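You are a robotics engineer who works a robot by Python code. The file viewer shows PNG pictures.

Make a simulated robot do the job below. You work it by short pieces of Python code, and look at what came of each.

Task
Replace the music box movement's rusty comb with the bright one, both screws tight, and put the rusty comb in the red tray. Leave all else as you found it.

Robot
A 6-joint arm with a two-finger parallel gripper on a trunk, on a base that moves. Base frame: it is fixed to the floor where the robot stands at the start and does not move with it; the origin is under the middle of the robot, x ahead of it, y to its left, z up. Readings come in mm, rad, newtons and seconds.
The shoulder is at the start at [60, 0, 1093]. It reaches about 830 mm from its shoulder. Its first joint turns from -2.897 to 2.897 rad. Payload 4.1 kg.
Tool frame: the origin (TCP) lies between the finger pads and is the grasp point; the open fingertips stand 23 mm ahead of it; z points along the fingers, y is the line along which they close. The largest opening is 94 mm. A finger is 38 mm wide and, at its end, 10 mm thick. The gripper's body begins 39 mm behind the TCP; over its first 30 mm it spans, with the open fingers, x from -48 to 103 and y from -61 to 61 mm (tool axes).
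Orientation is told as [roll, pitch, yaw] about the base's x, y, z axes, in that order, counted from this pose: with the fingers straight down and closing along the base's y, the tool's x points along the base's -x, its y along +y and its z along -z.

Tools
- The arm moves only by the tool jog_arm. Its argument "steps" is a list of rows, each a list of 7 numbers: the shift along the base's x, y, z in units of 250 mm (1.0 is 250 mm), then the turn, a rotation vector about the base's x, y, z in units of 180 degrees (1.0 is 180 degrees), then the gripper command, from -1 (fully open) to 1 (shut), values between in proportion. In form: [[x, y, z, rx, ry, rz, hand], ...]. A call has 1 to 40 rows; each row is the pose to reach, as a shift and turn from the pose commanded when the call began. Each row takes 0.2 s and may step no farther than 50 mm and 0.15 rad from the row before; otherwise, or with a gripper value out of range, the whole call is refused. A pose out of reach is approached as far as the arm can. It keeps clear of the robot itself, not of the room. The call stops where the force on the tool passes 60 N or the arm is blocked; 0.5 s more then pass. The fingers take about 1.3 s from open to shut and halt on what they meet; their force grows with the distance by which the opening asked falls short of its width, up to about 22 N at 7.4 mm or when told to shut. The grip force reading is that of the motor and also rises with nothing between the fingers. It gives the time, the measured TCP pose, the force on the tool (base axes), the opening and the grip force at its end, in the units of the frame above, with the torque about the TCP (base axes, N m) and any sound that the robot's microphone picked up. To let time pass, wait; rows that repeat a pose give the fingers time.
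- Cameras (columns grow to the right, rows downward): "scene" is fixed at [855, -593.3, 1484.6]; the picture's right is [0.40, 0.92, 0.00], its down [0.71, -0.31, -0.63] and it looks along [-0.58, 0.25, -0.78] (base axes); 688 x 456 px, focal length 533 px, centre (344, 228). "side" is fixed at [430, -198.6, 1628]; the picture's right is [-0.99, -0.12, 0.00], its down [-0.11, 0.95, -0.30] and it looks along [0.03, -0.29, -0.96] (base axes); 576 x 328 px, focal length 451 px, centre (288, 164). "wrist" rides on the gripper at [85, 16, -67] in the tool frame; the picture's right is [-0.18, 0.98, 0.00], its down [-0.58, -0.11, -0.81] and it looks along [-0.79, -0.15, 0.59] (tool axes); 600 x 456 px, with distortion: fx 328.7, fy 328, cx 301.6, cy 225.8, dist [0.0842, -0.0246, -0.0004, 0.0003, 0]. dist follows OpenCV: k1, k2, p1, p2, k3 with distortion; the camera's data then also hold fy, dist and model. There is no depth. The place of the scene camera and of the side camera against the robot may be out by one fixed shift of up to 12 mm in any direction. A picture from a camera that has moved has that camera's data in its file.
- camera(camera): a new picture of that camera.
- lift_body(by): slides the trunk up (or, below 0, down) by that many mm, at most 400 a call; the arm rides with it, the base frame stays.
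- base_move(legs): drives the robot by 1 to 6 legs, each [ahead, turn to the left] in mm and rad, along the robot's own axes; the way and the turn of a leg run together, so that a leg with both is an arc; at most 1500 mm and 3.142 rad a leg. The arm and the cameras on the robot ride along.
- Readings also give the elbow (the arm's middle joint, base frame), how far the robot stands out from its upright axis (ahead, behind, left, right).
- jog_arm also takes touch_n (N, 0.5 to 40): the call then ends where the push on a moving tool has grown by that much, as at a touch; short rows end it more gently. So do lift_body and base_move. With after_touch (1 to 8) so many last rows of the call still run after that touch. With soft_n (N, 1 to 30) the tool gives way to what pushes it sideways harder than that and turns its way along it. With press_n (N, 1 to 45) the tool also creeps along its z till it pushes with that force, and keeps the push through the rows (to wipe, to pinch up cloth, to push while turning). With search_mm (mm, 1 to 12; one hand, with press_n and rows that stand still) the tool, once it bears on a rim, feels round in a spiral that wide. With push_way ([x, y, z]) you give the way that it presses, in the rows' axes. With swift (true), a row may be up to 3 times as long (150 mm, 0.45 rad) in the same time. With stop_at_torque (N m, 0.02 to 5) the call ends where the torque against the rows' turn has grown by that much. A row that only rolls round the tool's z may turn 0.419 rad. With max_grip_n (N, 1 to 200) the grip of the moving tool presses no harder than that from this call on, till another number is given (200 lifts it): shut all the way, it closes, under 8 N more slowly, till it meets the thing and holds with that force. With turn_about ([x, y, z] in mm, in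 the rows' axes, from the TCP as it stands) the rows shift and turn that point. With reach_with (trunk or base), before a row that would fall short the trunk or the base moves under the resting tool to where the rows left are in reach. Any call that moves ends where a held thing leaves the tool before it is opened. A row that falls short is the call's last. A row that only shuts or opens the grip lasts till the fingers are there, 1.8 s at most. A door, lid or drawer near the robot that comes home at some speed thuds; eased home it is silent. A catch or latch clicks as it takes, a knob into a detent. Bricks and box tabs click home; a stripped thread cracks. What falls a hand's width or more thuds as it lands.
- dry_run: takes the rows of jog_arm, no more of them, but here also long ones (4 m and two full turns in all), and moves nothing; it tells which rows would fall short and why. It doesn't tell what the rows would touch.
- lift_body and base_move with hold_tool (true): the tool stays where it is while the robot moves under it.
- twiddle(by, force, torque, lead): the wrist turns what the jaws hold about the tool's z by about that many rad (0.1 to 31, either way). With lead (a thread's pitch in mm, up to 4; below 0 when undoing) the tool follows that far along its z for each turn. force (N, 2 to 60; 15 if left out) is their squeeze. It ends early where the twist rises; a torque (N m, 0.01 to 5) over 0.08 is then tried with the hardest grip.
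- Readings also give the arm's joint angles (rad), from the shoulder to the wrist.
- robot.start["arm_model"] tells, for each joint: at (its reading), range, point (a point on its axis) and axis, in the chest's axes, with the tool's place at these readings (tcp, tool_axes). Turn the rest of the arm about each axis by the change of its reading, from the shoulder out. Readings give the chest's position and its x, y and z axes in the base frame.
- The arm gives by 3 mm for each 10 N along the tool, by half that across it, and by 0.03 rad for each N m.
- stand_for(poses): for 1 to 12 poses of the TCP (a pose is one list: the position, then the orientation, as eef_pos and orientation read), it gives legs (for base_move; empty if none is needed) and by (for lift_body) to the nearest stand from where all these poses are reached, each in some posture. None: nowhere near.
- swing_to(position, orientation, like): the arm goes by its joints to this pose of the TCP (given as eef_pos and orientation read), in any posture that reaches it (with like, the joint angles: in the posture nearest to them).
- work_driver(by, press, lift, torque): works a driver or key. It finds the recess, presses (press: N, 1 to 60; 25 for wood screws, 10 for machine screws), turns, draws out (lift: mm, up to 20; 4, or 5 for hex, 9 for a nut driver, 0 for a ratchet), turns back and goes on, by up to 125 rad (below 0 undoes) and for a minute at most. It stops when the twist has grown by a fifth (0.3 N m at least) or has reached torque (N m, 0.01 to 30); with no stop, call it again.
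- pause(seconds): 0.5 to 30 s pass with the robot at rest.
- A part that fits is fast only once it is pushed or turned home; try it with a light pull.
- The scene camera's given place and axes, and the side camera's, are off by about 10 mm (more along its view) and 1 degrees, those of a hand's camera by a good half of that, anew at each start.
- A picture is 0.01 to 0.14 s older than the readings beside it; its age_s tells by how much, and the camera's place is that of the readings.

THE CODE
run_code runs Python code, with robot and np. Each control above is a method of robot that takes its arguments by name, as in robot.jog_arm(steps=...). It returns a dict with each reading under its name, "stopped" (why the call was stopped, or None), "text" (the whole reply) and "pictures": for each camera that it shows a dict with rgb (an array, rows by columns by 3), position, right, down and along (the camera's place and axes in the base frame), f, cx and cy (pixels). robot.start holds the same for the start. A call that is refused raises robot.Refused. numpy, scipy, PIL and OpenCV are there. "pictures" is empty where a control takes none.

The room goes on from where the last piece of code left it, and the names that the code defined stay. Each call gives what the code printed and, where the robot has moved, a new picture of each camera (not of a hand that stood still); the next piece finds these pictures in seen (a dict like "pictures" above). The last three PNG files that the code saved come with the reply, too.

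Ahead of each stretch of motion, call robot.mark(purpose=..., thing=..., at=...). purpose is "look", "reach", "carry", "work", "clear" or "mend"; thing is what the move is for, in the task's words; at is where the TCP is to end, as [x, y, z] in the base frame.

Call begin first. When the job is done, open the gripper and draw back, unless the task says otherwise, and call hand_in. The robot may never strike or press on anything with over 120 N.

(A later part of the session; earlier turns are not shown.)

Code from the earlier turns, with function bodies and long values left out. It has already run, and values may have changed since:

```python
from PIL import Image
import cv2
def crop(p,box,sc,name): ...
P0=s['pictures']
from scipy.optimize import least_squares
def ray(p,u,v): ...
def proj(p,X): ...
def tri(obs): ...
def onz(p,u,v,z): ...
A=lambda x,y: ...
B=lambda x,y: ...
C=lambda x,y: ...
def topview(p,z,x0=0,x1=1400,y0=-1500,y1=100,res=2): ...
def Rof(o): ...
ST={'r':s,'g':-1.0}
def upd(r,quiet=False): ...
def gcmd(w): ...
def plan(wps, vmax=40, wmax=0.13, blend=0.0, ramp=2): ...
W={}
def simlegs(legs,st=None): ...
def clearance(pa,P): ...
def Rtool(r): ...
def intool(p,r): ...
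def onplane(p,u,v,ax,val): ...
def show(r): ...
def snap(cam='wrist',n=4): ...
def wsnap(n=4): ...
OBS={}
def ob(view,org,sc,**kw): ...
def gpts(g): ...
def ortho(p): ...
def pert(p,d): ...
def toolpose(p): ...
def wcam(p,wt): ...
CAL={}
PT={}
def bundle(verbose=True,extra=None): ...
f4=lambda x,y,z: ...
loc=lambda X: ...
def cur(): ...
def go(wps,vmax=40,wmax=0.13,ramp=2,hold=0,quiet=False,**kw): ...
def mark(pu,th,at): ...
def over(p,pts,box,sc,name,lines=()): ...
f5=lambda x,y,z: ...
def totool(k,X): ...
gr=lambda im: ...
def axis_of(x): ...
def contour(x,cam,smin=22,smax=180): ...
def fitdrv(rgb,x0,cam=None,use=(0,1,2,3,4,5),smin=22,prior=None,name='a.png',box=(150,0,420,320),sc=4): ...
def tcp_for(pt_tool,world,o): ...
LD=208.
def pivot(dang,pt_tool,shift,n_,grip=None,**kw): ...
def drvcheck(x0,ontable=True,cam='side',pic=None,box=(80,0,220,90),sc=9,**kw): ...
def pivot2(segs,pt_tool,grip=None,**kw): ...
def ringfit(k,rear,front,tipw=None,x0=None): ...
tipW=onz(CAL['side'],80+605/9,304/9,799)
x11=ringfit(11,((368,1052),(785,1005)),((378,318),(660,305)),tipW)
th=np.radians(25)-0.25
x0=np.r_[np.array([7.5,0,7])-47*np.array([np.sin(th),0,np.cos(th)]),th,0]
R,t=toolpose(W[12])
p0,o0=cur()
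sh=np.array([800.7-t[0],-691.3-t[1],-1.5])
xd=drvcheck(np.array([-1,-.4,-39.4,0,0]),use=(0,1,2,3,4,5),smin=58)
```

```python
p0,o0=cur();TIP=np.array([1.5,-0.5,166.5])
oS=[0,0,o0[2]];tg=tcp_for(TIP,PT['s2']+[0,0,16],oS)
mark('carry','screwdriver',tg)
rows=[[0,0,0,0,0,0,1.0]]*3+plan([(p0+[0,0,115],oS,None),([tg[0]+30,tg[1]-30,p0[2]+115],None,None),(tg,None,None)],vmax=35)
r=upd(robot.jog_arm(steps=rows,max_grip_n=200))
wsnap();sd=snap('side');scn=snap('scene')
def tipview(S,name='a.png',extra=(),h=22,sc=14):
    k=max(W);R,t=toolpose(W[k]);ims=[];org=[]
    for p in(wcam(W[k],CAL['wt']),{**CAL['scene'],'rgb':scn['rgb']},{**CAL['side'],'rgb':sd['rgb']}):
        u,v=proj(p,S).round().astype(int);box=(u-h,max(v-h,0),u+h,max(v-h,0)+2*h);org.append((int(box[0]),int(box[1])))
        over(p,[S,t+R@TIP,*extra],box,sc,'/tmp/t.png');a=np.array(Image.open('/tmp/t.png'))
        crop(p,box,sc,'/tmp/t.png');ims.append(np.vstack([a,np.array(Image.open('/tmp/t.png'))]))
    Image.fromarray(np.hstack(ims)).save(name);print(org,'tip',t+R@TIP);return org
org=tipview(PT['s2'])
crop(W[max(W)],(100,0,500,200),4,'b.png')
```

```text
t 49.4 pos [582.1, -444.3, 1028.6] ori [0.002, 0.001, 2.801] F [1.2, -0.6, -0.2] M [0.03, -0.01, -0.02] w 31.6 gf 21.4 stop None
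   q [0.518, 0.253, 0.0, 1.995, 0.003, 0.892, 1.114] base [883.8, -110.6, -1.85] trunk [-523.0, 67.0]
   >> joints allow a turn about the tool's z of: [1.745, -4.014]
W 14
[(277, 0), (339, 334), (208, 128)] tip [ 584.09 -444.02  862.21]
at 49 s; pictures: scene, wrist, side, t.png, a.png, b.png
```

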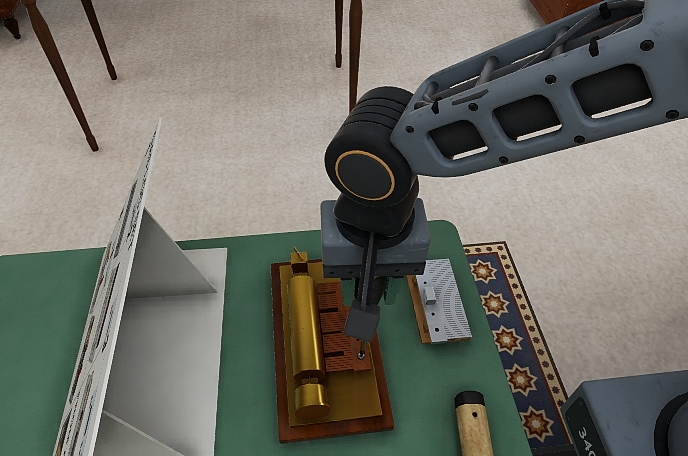

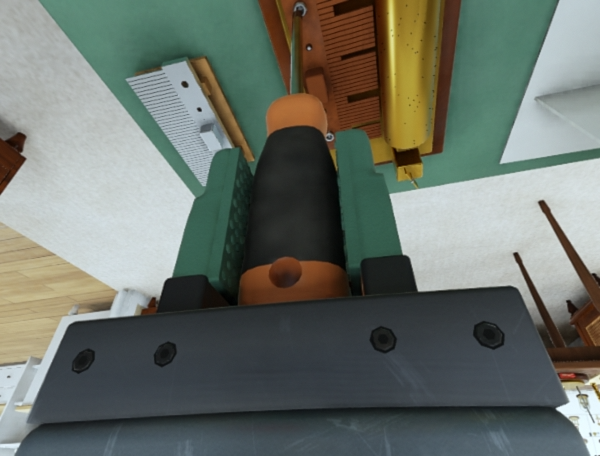

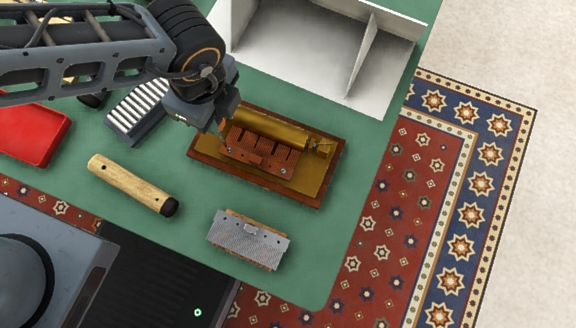

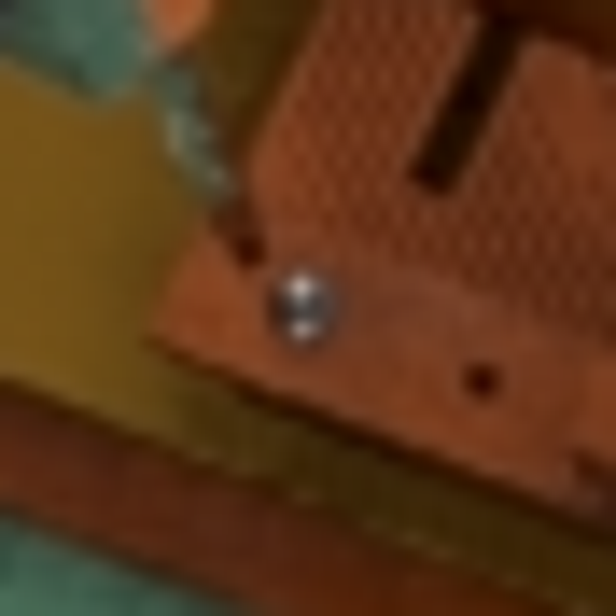

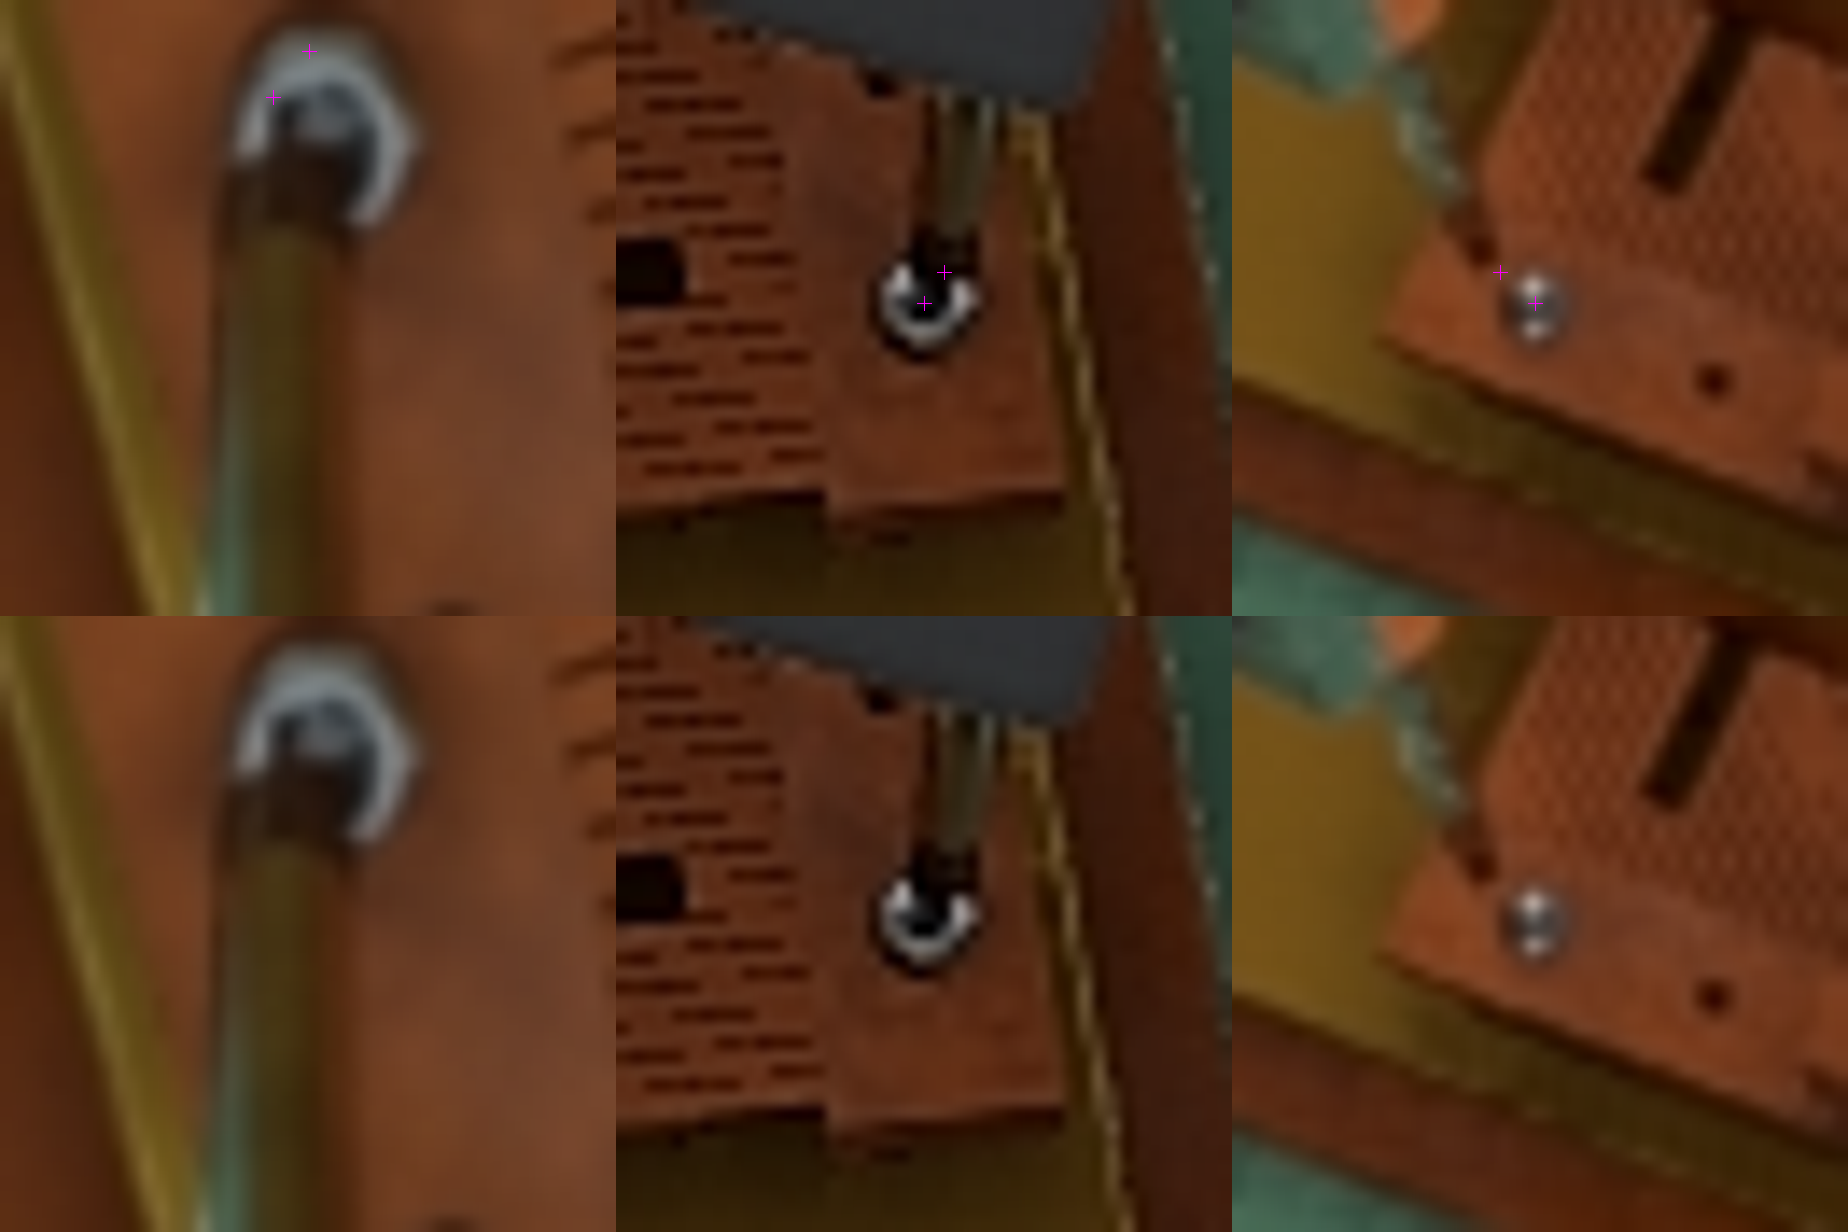

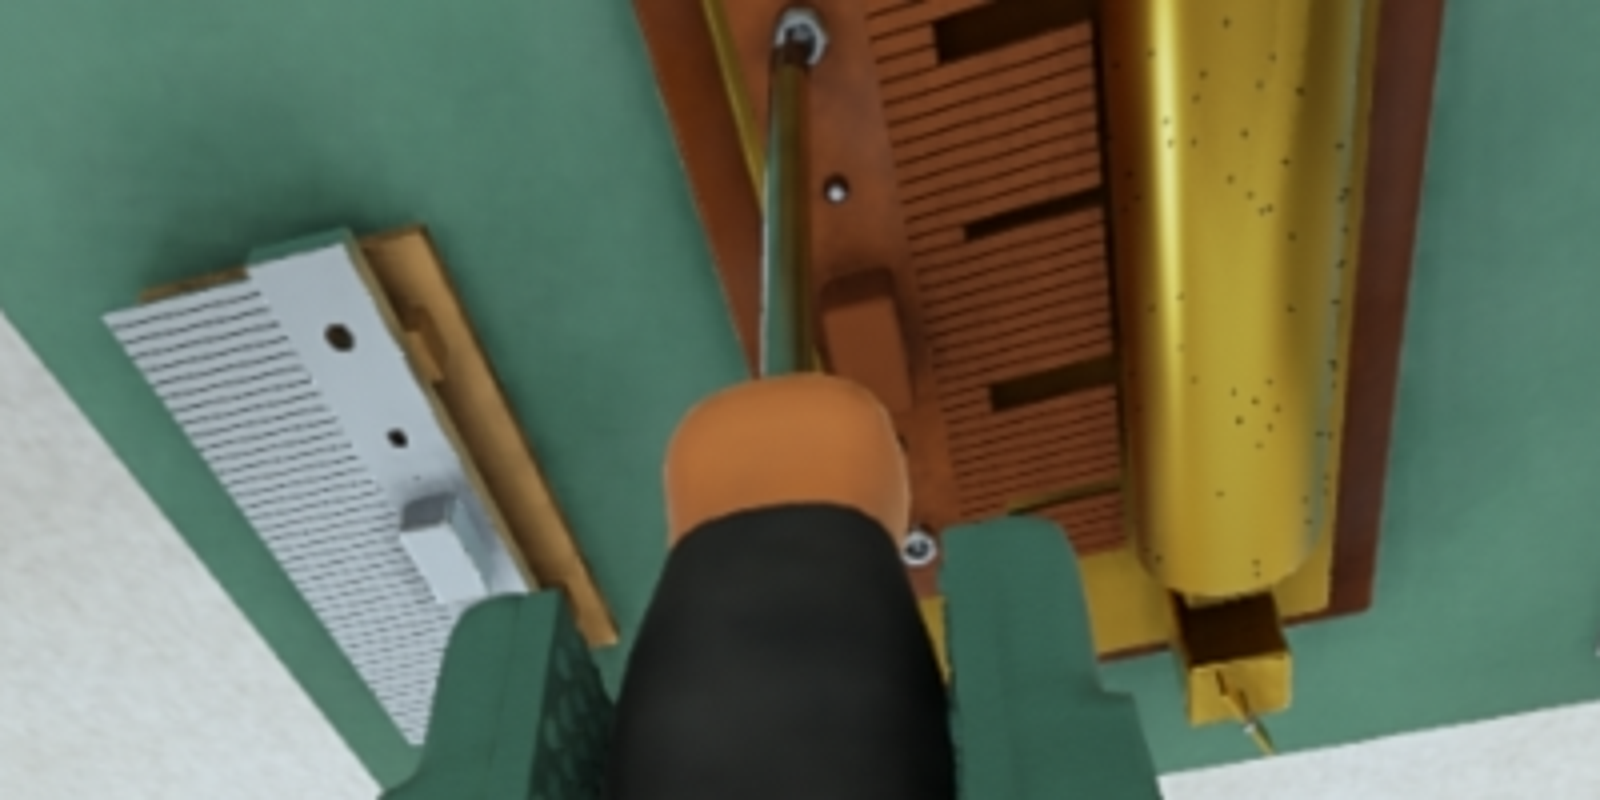

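```python
ob(14,(100,0),4,s1=(917,548),p2=(836,188),h4=(340,338),h3=(397,438),cb2=(343,243),cb3=(102,318),wood2=(1372,606),brass2=(1328,608))
ob(14,(277,0),14,s2=(324,135));ob(14,(0,0),1,wb=(499.5,163.5))
def blob(p,u,v,h=6,sign=-1):
    g=cv2.cvtColor(p['rgb'],cv2.COLOR_RGB2GRAY).astype(float)
    for i in range(2):
        x0,y0=max(int(u)-h,0),max(int(v)-h,0);a=sign*g[y0:y0+2*h+1,x0:x0+2*h+1];bg=np.median(np.r_[a[0],a[-1],a[:,0],a[:,-1]])
        w=np.clip((a-bg)/(a.max()-bg)-.35,0,.35);yy,xx=np.mgrid[:a.shape[0],:a.shape[1]]
        u,v=x0+.5+(w*xx).sum()/w.sum(),y0+.5+(w*yy).sum()/w.sum()
    return (float(u),float(v))
ob(13,(0,0),1,ga=blob(W[13],137,31,14),gb=blob(W[13],18,63,10),la=blob(W[13],91,270,4),wb=(364.5,128.5))
ob(8,(0,0),1,lh=blob(W[8],476,45,16))
ob(14,(277,0),14,t14=(289,128));ob('side',(208,128),14,t14=(256,260));ob('scene',(339,334),14,t14=(322,285))
ob(13,(150,0),4,t13=(589,37));ob('side',(80,0),9,t13=(604,302))
def ext(P): return [(P['t13'][2]-799)/1.5,(P['s1'][2]-P['s2'][2])/.2,(P['h1'][2]-P['h4'][2])/.3]
bundle(['s1','s2','p1','p2','h1','h2','h3','h4','t13','t14','b1','b2','wb','ga','gb','la'],ext)
print(totool(14,PT['t14']),totool(13,PT['t13']),'off',PT['s2']-PT['t14'])
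```

```text
cost 966.5362846915529 wrist [3.27 1.43 0.7 ] [-0.31 -0.16 -0.01] scene [ -3.58  -2.07 -13.31] [1.58 0.44 0.65] side [  0.88   0.74 -21.18] [ 0.08 -0.93  0.32] g [ 25.03 -47.57  39.1   21.45  46.2   17.51  22.1 ]
 view 0 [ 1.55  2.16 -0.92] [ 0.18  0.04 -0.29]
 view 1 [-0.35  0.26 -2.06] [-0.1   0.24 -0.27]
 view 2 [-0.9   1.6  -1.57] [0.25 0.28 0.09]
 view 4 [ 0.04 -0.02  1.13] [-0.02  0.01 -0.04]
 view 5 [-0.94 -0.35 -0.6 ] [ 0.01 -0.01  0.08]
 view 6 [-0.01 -0.7  -0.29] [-0.02 -0.    0.01]
 view 8 [-0.07  0.72 -0.12] [ 0.03  0.   -0.01]
 view 13 [ 5.18 -0.58  1.32] [-0.05  1.41  0.1 ]
 view 14 [-1.16  0.31 -0.87] [ 0.18 -0.23 -0.01]
grip res [ 0.09 -0.22 -0.02 -0.05 -0.02 -0.09  0.09  0.35 -2.34 -0.38 -1.34  0.17  0.03 -0.43 -1.   -1.97 -0.87  0.65 -1.39  3.03]
s1 [ 479.3  -414.59  853.33] maxres 0.4
s2 [ 578.18 -442.45  853.37] maxres 0.3
h1 [ 472.15 -295.04  827.82] maxres 0.1
h2 [ 496.01 -302.03  827.77] maxres 0.1
h3 [ 547.2  -316.96  827.59] maxres 0.3
h4 [ 570.73 -324.2   827.82] maxres 0.1
p1 [ 503.28 -421.76  851.14] maxres 0.4
p2 [ 554.41 -435.81  850.66] maxres 0.2
la [ 692.92 -342.09  836.6 ] maxres 0.5
ga [ 844.97 -618.35  837.46] maxres 0.1
gb [ 865.72 -545.75  837.4 ] maxres 0.2
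b1 [1184.12 -509.65  813.36] maxres 0.0
b2 [1175.94 -480.51  812.91] maxres 0.0
wb [ 306.54 -550.38  803.19] maxres 178.1
t14 [ 582.89 -443.53  865.01] maxres 0.6
t13 [ 797.73 -691.72  800.31] maxres 0.9
[  0.8    0.37 162.67] [ -0.53  -0.38 166.65] off [ -4.71   1.07 -11.64]
at 49 s; pictures: none, as the robot has not moved
```

```python
del OBS['wb'][13]
bundle(['s1','s2','p1','p2','h1','h2','h3','h4','t13','t14','b1','b2','wb','ga','gb','la'],ext)
print(totool(14,PT['t14']),totool(13,PT['t13']),'off',PT['s2']-PT['t14'],'screw in tool',totool(14,PT['s2']))
```

```text
cost 27.807553288316157 wrist [3.04 1.61 0.17] [-0.29  0.17  0.07] scene [ 1.1  -1.94 -7.28] [1.26 0.47 0.62] side [  4.43  -0.5  -14.52] [ 0.26 -0.61  0.43] g [ 24.7  -47.68  39.26  21.54  46.42  17.55  22.21]
 view 0 [-0.61  1.4   0.67] [ 0.01  0.   -0.08]
 view 1 [-1.66 -0.64 -1.1 ] [-0.18  0.01  0.04]
 view 2 [ 0.19  0.99 -0.96] [0.09 0.15 0.12]
 view 4 [-0.27  0.08  1.12] [-0.02  0.04 -0.05]
 view 5 [-0.65 -0.31 -0.55] [ 0.01 -0.02  0.08]
 view 6 [ 0.39 -0.61 -0.5 ] [-0.02 -0.01  0.  ]
 view 8 [-0.1   0.84 -0.13] [ 0.03  0.   -0.02]
 view 13 [0.51 0.09 0.25] [ 0.06 -0.   -0.04]
 view 14 [ 0.41 -0.32 -0.07] [-0.02 -0.03  0.02]
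grip res [ 0.17 -0.2  -0.08 -0.03 -0.07 -0.1   0.14  0.32 -2.08 -0.55 -1.21 -0.17  0.59 -0.2  -0.57 -1.48 -1.31  0.78 -1.49  3.48]
s1 [ 479.25 -415.59  851.14] maxres 0.4
s2 [ 579.06 -443.68  851.14] maxres 0.2
h1 [ 472.06 -294.86  824.64] maxres 0.1
h2 [ 496.15 -301.9   824.67] maxres 0.0
h3 [ 547.83 -316.87  824.36] maxres 0.2
h4 [ 571.58 -324.17  824.59] maxres 0.1
p1 [ 503.55 -422.79  848.93] maxres 0.3
p2 [ 555.07 -437.01  848.46] maxres 0.2
la [ 695.65 -341.94  831.93] maxres 0.1
ga [ 846.55 -618.28  837.09] maxres 0.2
gb [ 867.42 -545.4   836.86] maxres 0.1
b1 [1186.06 -508.03  812.02] maxres 0.0
b2 [1177.82 -478.77  811.59] maxres 0.0
wb [ 305.01 -553.04  802.23] maxres 0.3
t14 [ 583.81 -444.78  863.  ] maxres 0.4
t13 [ 800.67 -691.28  799.7 ] maxres 0.2
[  0.87   0.07 165.58] [  1.45  -0.13 164.32] off [ -4.75   1.1  -11.85] screw in tool [ -4.02   0.6  177.42]
at 49 s; pictures: none, as the robot has not moved
```

```python
TIP=np.array([1.1,0,165.])
def nudge(dp,n_=2,g=None,rv=(0,0,0),**kw):
    if g is not None: ST['g']=g
    rows=[[*(np.array(dp,float)*f/250),*(np.array(rv,float)*f/np.pi),ST['g']] for f in np.arange(1,n_+1)/n_]
    return upd(robot.jog_arm(steps=[[float(v) for v in q] for q in rows],**kw))
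def tipview(S,name='a.png',h=22,sc=14):
    global sd,scn
    sd=snap('side');scn=snap('scene')
    k=max(W);R,t=toolpose(W[k]);ims=[];org=[]
    for p in(wcam(W[k],CAL['wt']),{**CAL['scene'],'rgb':scn['rgb']},{**CAL['side'],'rgb':sd['rgb']}):
        u,v=proj(p,S).round().astype(int);box=(u-h,max(v-h,0),u+h,max(v-h,0)+2*h);org.append((int(box[0]),int(box[1])))
        a=np.array(Image.fromarray(p['rgb']).crop(box).resize((2*h*sc,2*h*sc),Image.BICUBIC))
        q=((proj(p,[S,S+[0,0,40]])-box[:2])*sc).round().astype(int)
        cv2.line(a,tuple(map(int,q[0])),tuple(map(int,q[1])),(0,255,255),1);ims.append(a)
    Image.fromarray(np.hstack(ims)).save(name);print(org,'tip - screw',t+R@TIP-S);return org
mark('reach','screw',cur()[0]+[-4.7,1.1,-6])
r=nudge([-4.7,1.1,-6]);wsnap();tipview(PT['s2'])
```

```text
t 50.3 pos [576.6, -443.6, 1023.0] ori [0.004, 0.001, 2.801] F [-0.8, 0.4, -0.7] M [-0.03, 0.01, 0.03] w 31.6 gf 21.2 stop None
   q [0.529, 0.269, 0.0, 1.991, 0.003, 0.878, 1.103] base [883.8, -110.6, -1.85] trunk [-523.0, 67.0]
   >> joints allow a turn about the tool's z of: [1.92, -4.014]
W 15
[(275, 0), (339, 334), (208, 128)] tip - screw [-1.37  0.43  6.16]
at 50 s; pictures: scene, wrist, side, a.png
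```

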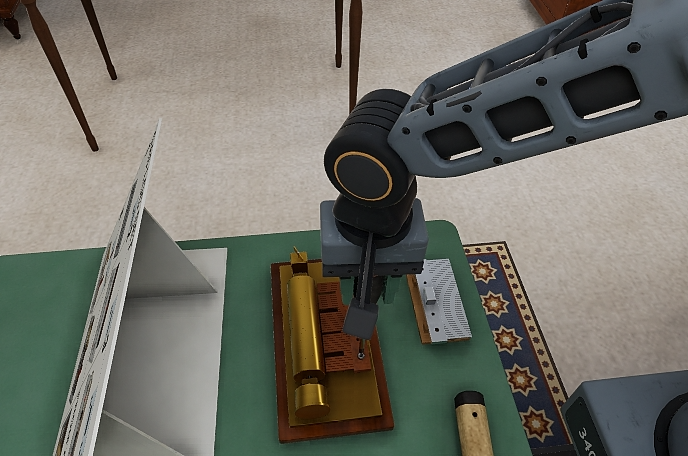

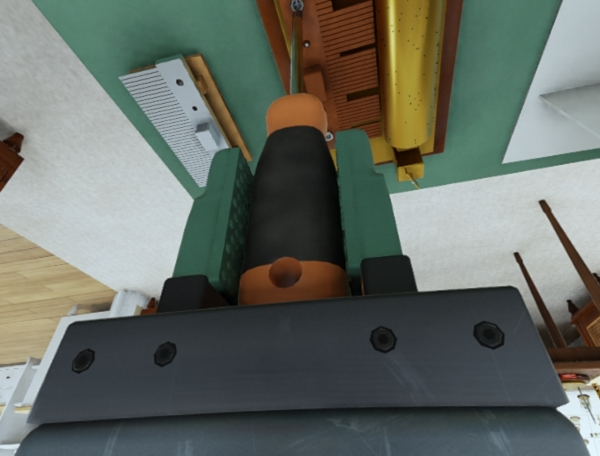

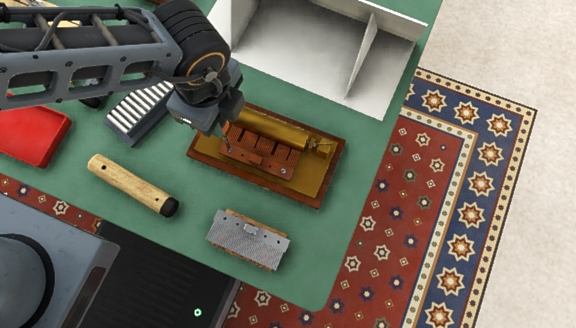

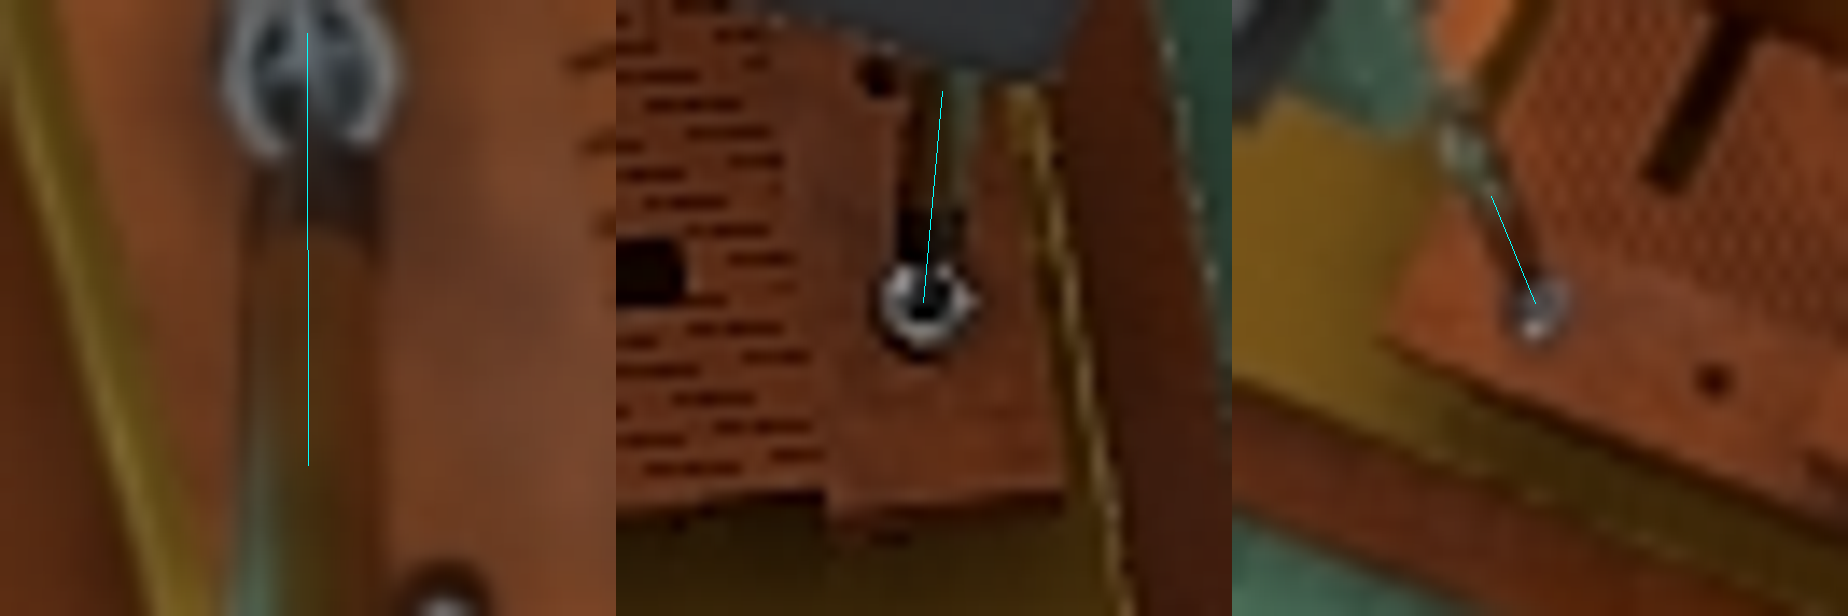

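```python
PRE2=cur()
mark('work','screw',cur()[0]-[0,0,6])
r=upd(robot.work_driver(by=-6.3,press=12,lift=4))
wsnap();tipview(PT['s2'])
```

```text
t 101.4 pos [577.6, -444.7, 1018.7] ori [0.005, -0.015, -0.54] F [0.1, 0.6, -0.5] M [0.03, -0.02, 0.0] w 31.6 gf 21.7 stop None
   q [0.529, 0.283, 0.0, 1.99, 0.017, 0.878, -1.85] base [883.8, -110.6, -1.85] trunk [-523.0, 67.0]
   >> turned: -6.266
W 16
[(277, 0), (339, 334), (208, 128)] tip - screw [ 0.4  -1.35  2.48]
at 101 s; pictures: scene, wrist, side, a.png
```

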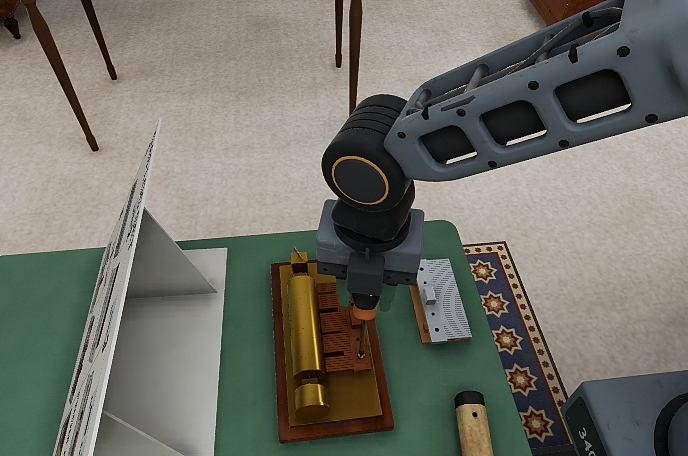

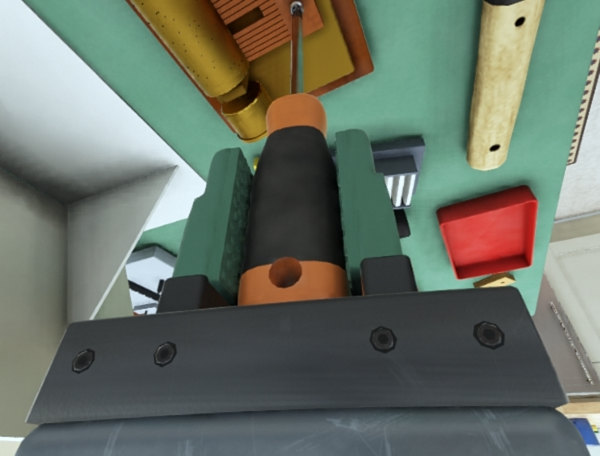

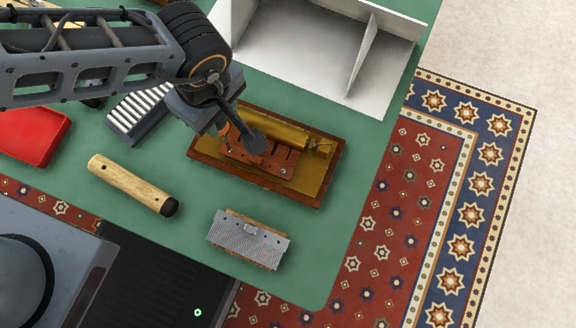

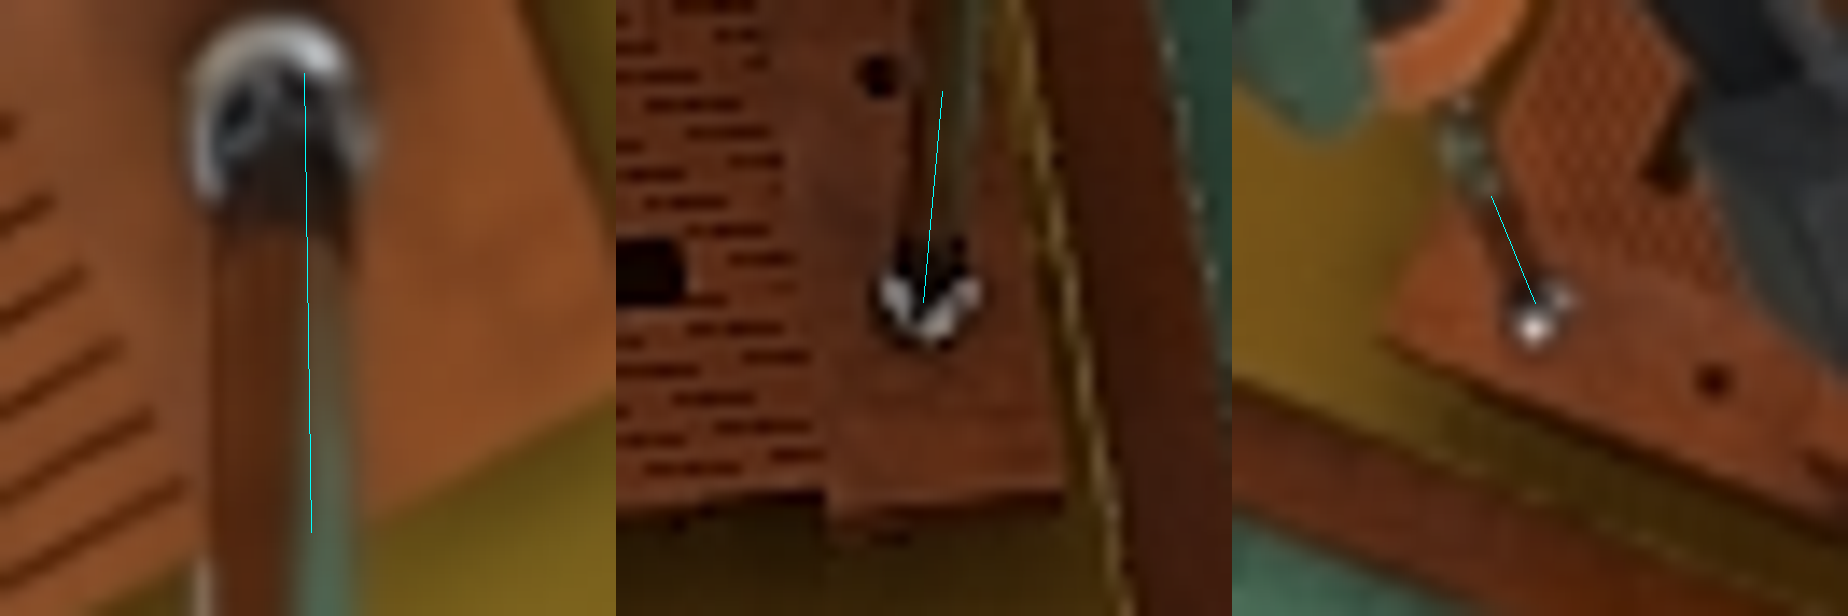

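```python
ST['yaw']=-0.54
p0,o0=cur();oS=[0,0,-3.48];tg=tcp_for(TIP,PT['s1']+[0,0,8],oS)
mark('reach','screw',tg)
r=go([(p0+[0,0,28],None,None),(tg+[0,0,22],oS,None),(tg,None,None)],vmax=20,wmax=0.14,ramp=1.5)
wsnap();tipview(PT['s1'])
a=np.hstack([P0['scene']['rgb'][340:372,345:377],scn['rgb'][340:372,345:377]]);Image.fromarray(a).resize((1280,640),Image.BICUBIC).save('b.png')
```

```text
t 107.1 pos [481.1, -415.9, 1022.9] ori [0.0, -0.002, 2.805] F [1.1, 0.6, 0.1] M [-0.01, 0.01, 0.02] w 31.6 gf 21.1 stop None
   q [0.717, 0.429, 0.0, 1.758, -0.002, 0.955, 0.915] base [883.8, -110.6, -1.85] trunk [-523.0, 67.0]
   >> joints allow a turn about the tool's z of: [2.094, -3.84]
W 17
[(278, 0), (328, 266), (261, 149)] tip - screw [2.79 0.23 5.98]
at 107 s; pictures: scene, wrist, side, a.png, b.png
```

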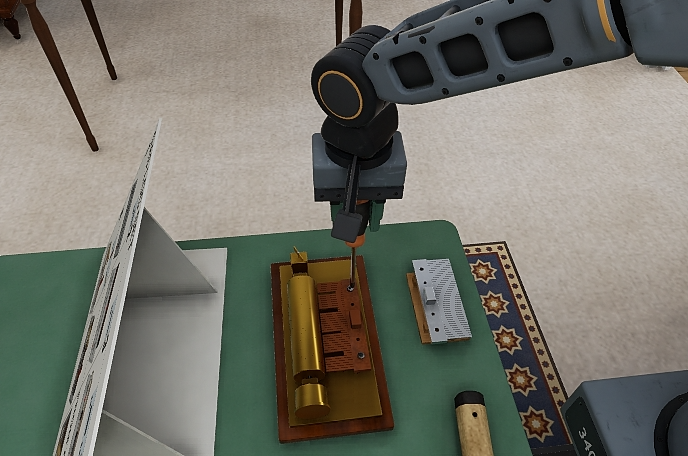

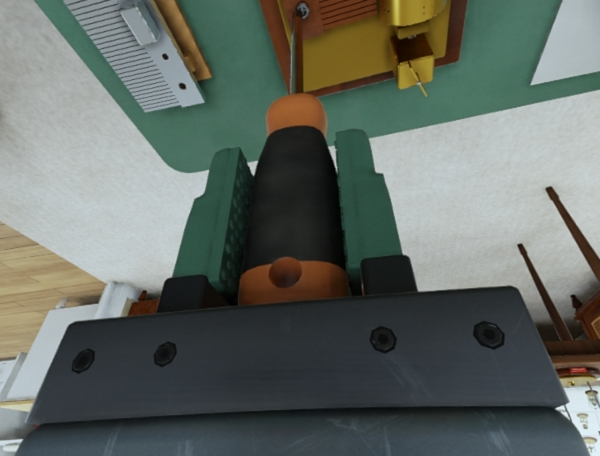

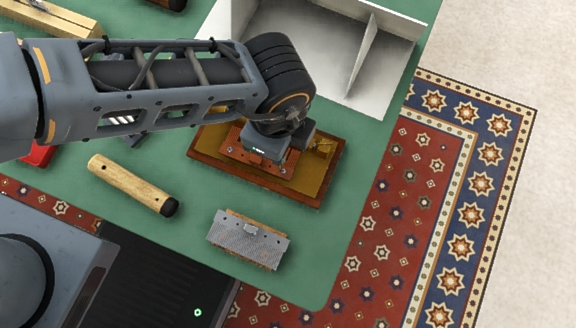

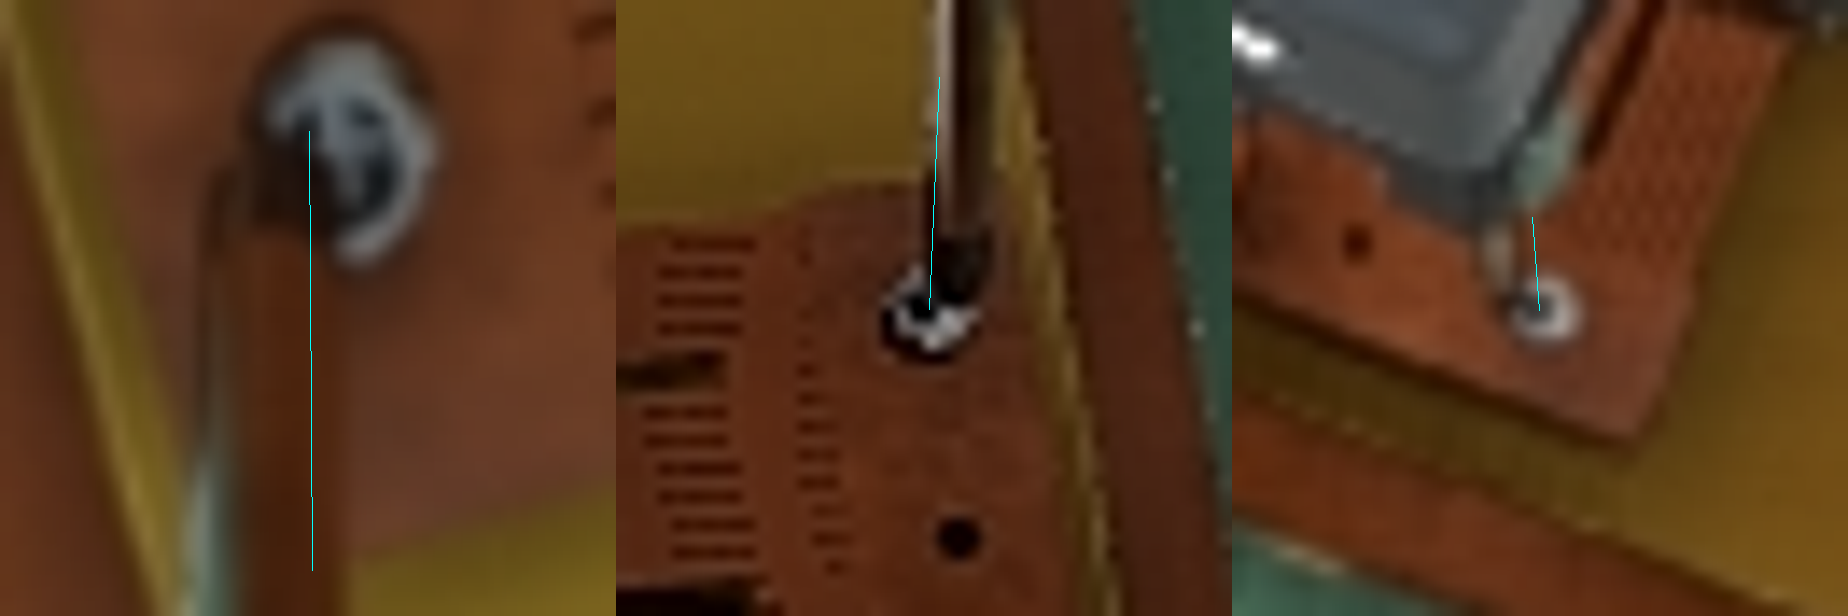

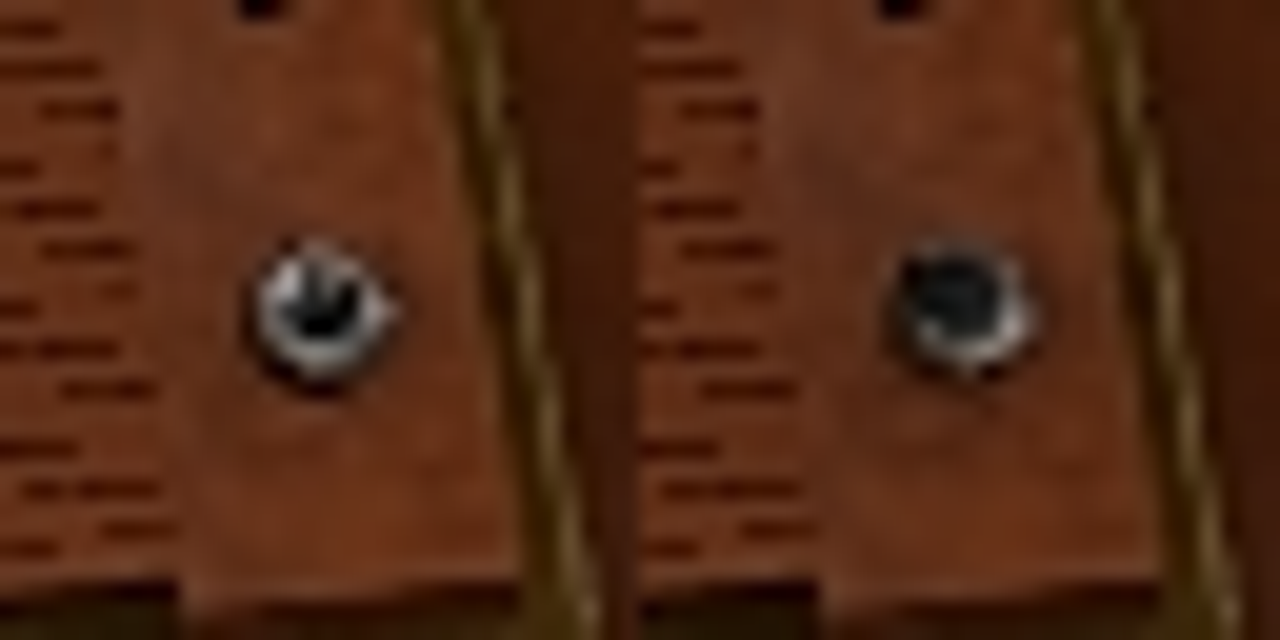

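```python
wt=CAL['wt']
ref=onplane(wt,297.3,5.0,2,171);now=onplane(wt,302.6,11.4,2,171);print(ref,now)
dp=Rtool(ST['r'])@(now-np.array([TIP[0],TIP[1],171]));dp[2]=0;print(dp)
mark('reach','screw',cur()[0]+dp)
r=nudge(dp);wsnap();tipview(PT['s1'])
```

```text
[  1.16  -0.16 171.  ] [ -2.87   2.48 171.  ]
[-4.56 -1.03  0.  ]
t 108.1 pos [476.1, -416.0, 1022.3] ori [0.002, -0.002, 2.805] F [0.0, 0.8, -0.2] M [-0.01, -0.03, -0.05] w 31.6 gf 21.6 stop None
   q [0.721, 0.442, 0.0, 1.738, -0.002, 0.96, 0.909] base [883.8, -110.6, -1.85] trunk [-523.0, 67.0]
   >> joints allow a turn about the tool's z of: [2.094, -3.84]
W 18
[(275, 0), (328, 266), (261, 149)] tip - screw [-2.12  0.94  6.12]
at 108 s; pictures: scene, wrist, side, a.png
```

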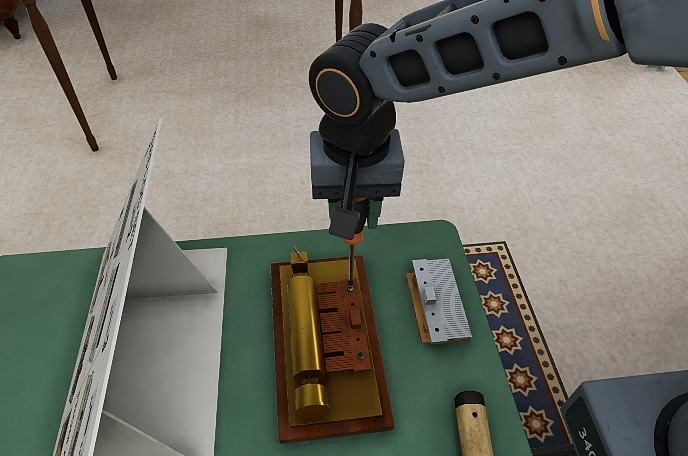

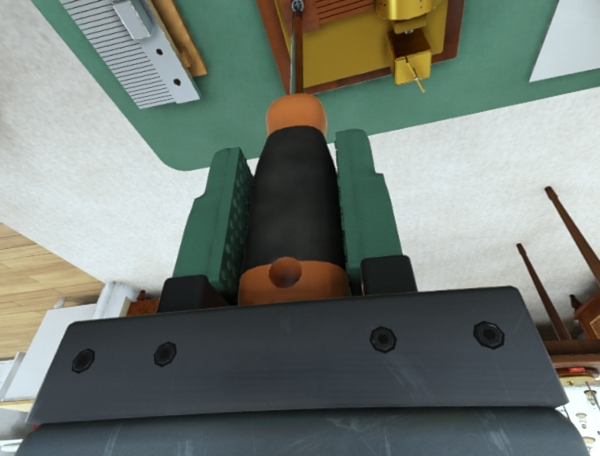

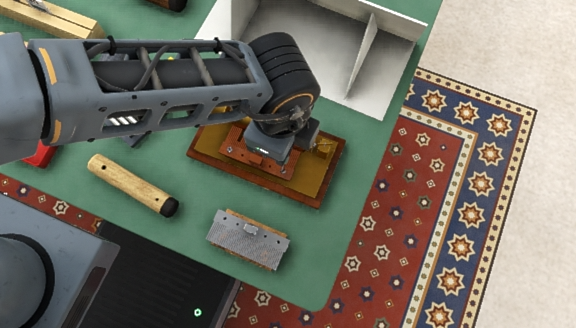

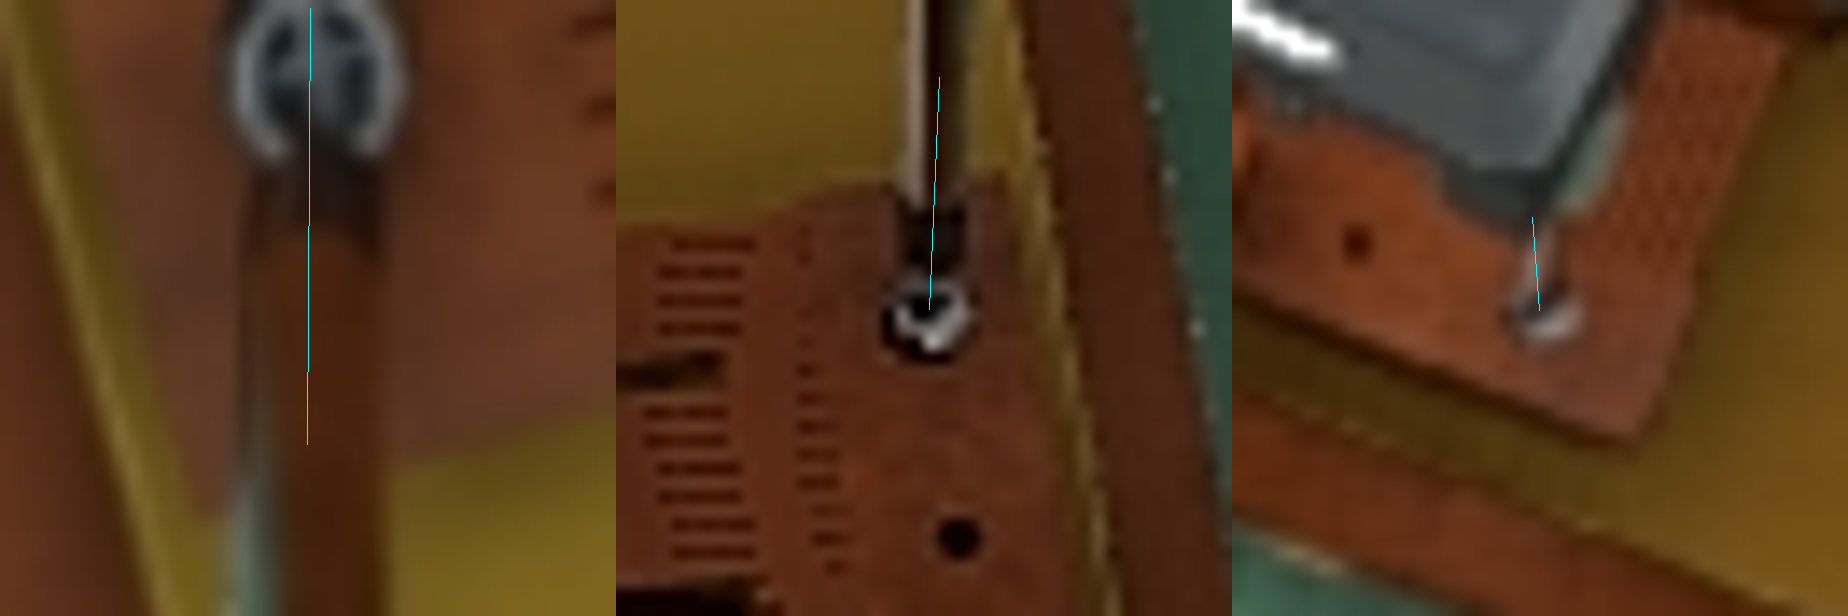

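```python
PRE1=cur()
mark('work','screw',cur()[0]-[0,0,6])
r=upd(robot.work_driver(by=-6.3,press=12,lift=4))
wsnap();tipview(PT['s1'])
```

```text
t 160.6 pos [479.3, -417.1, 1017.6] ori [-0.001, -0.006, -2.353] F [-0.5, 0.0, 0.0] M [0.0, 0.05, -0.01] w 31.6 gf 22.1 stop None
   q [0.716, 0.442, 0.0, 1.756, 0.0, 0.939, -0.211] base [883.8, -110.6, -1.85] trunk [-523.0, 67.0]
   >> turned: -6.283
W 19
[(274, 0), (328, 266), (261, 149)] tip - screw [ 0.06 -1.05  0.29]
at 161 s; pictures: scene, wrist, side, a.png
```

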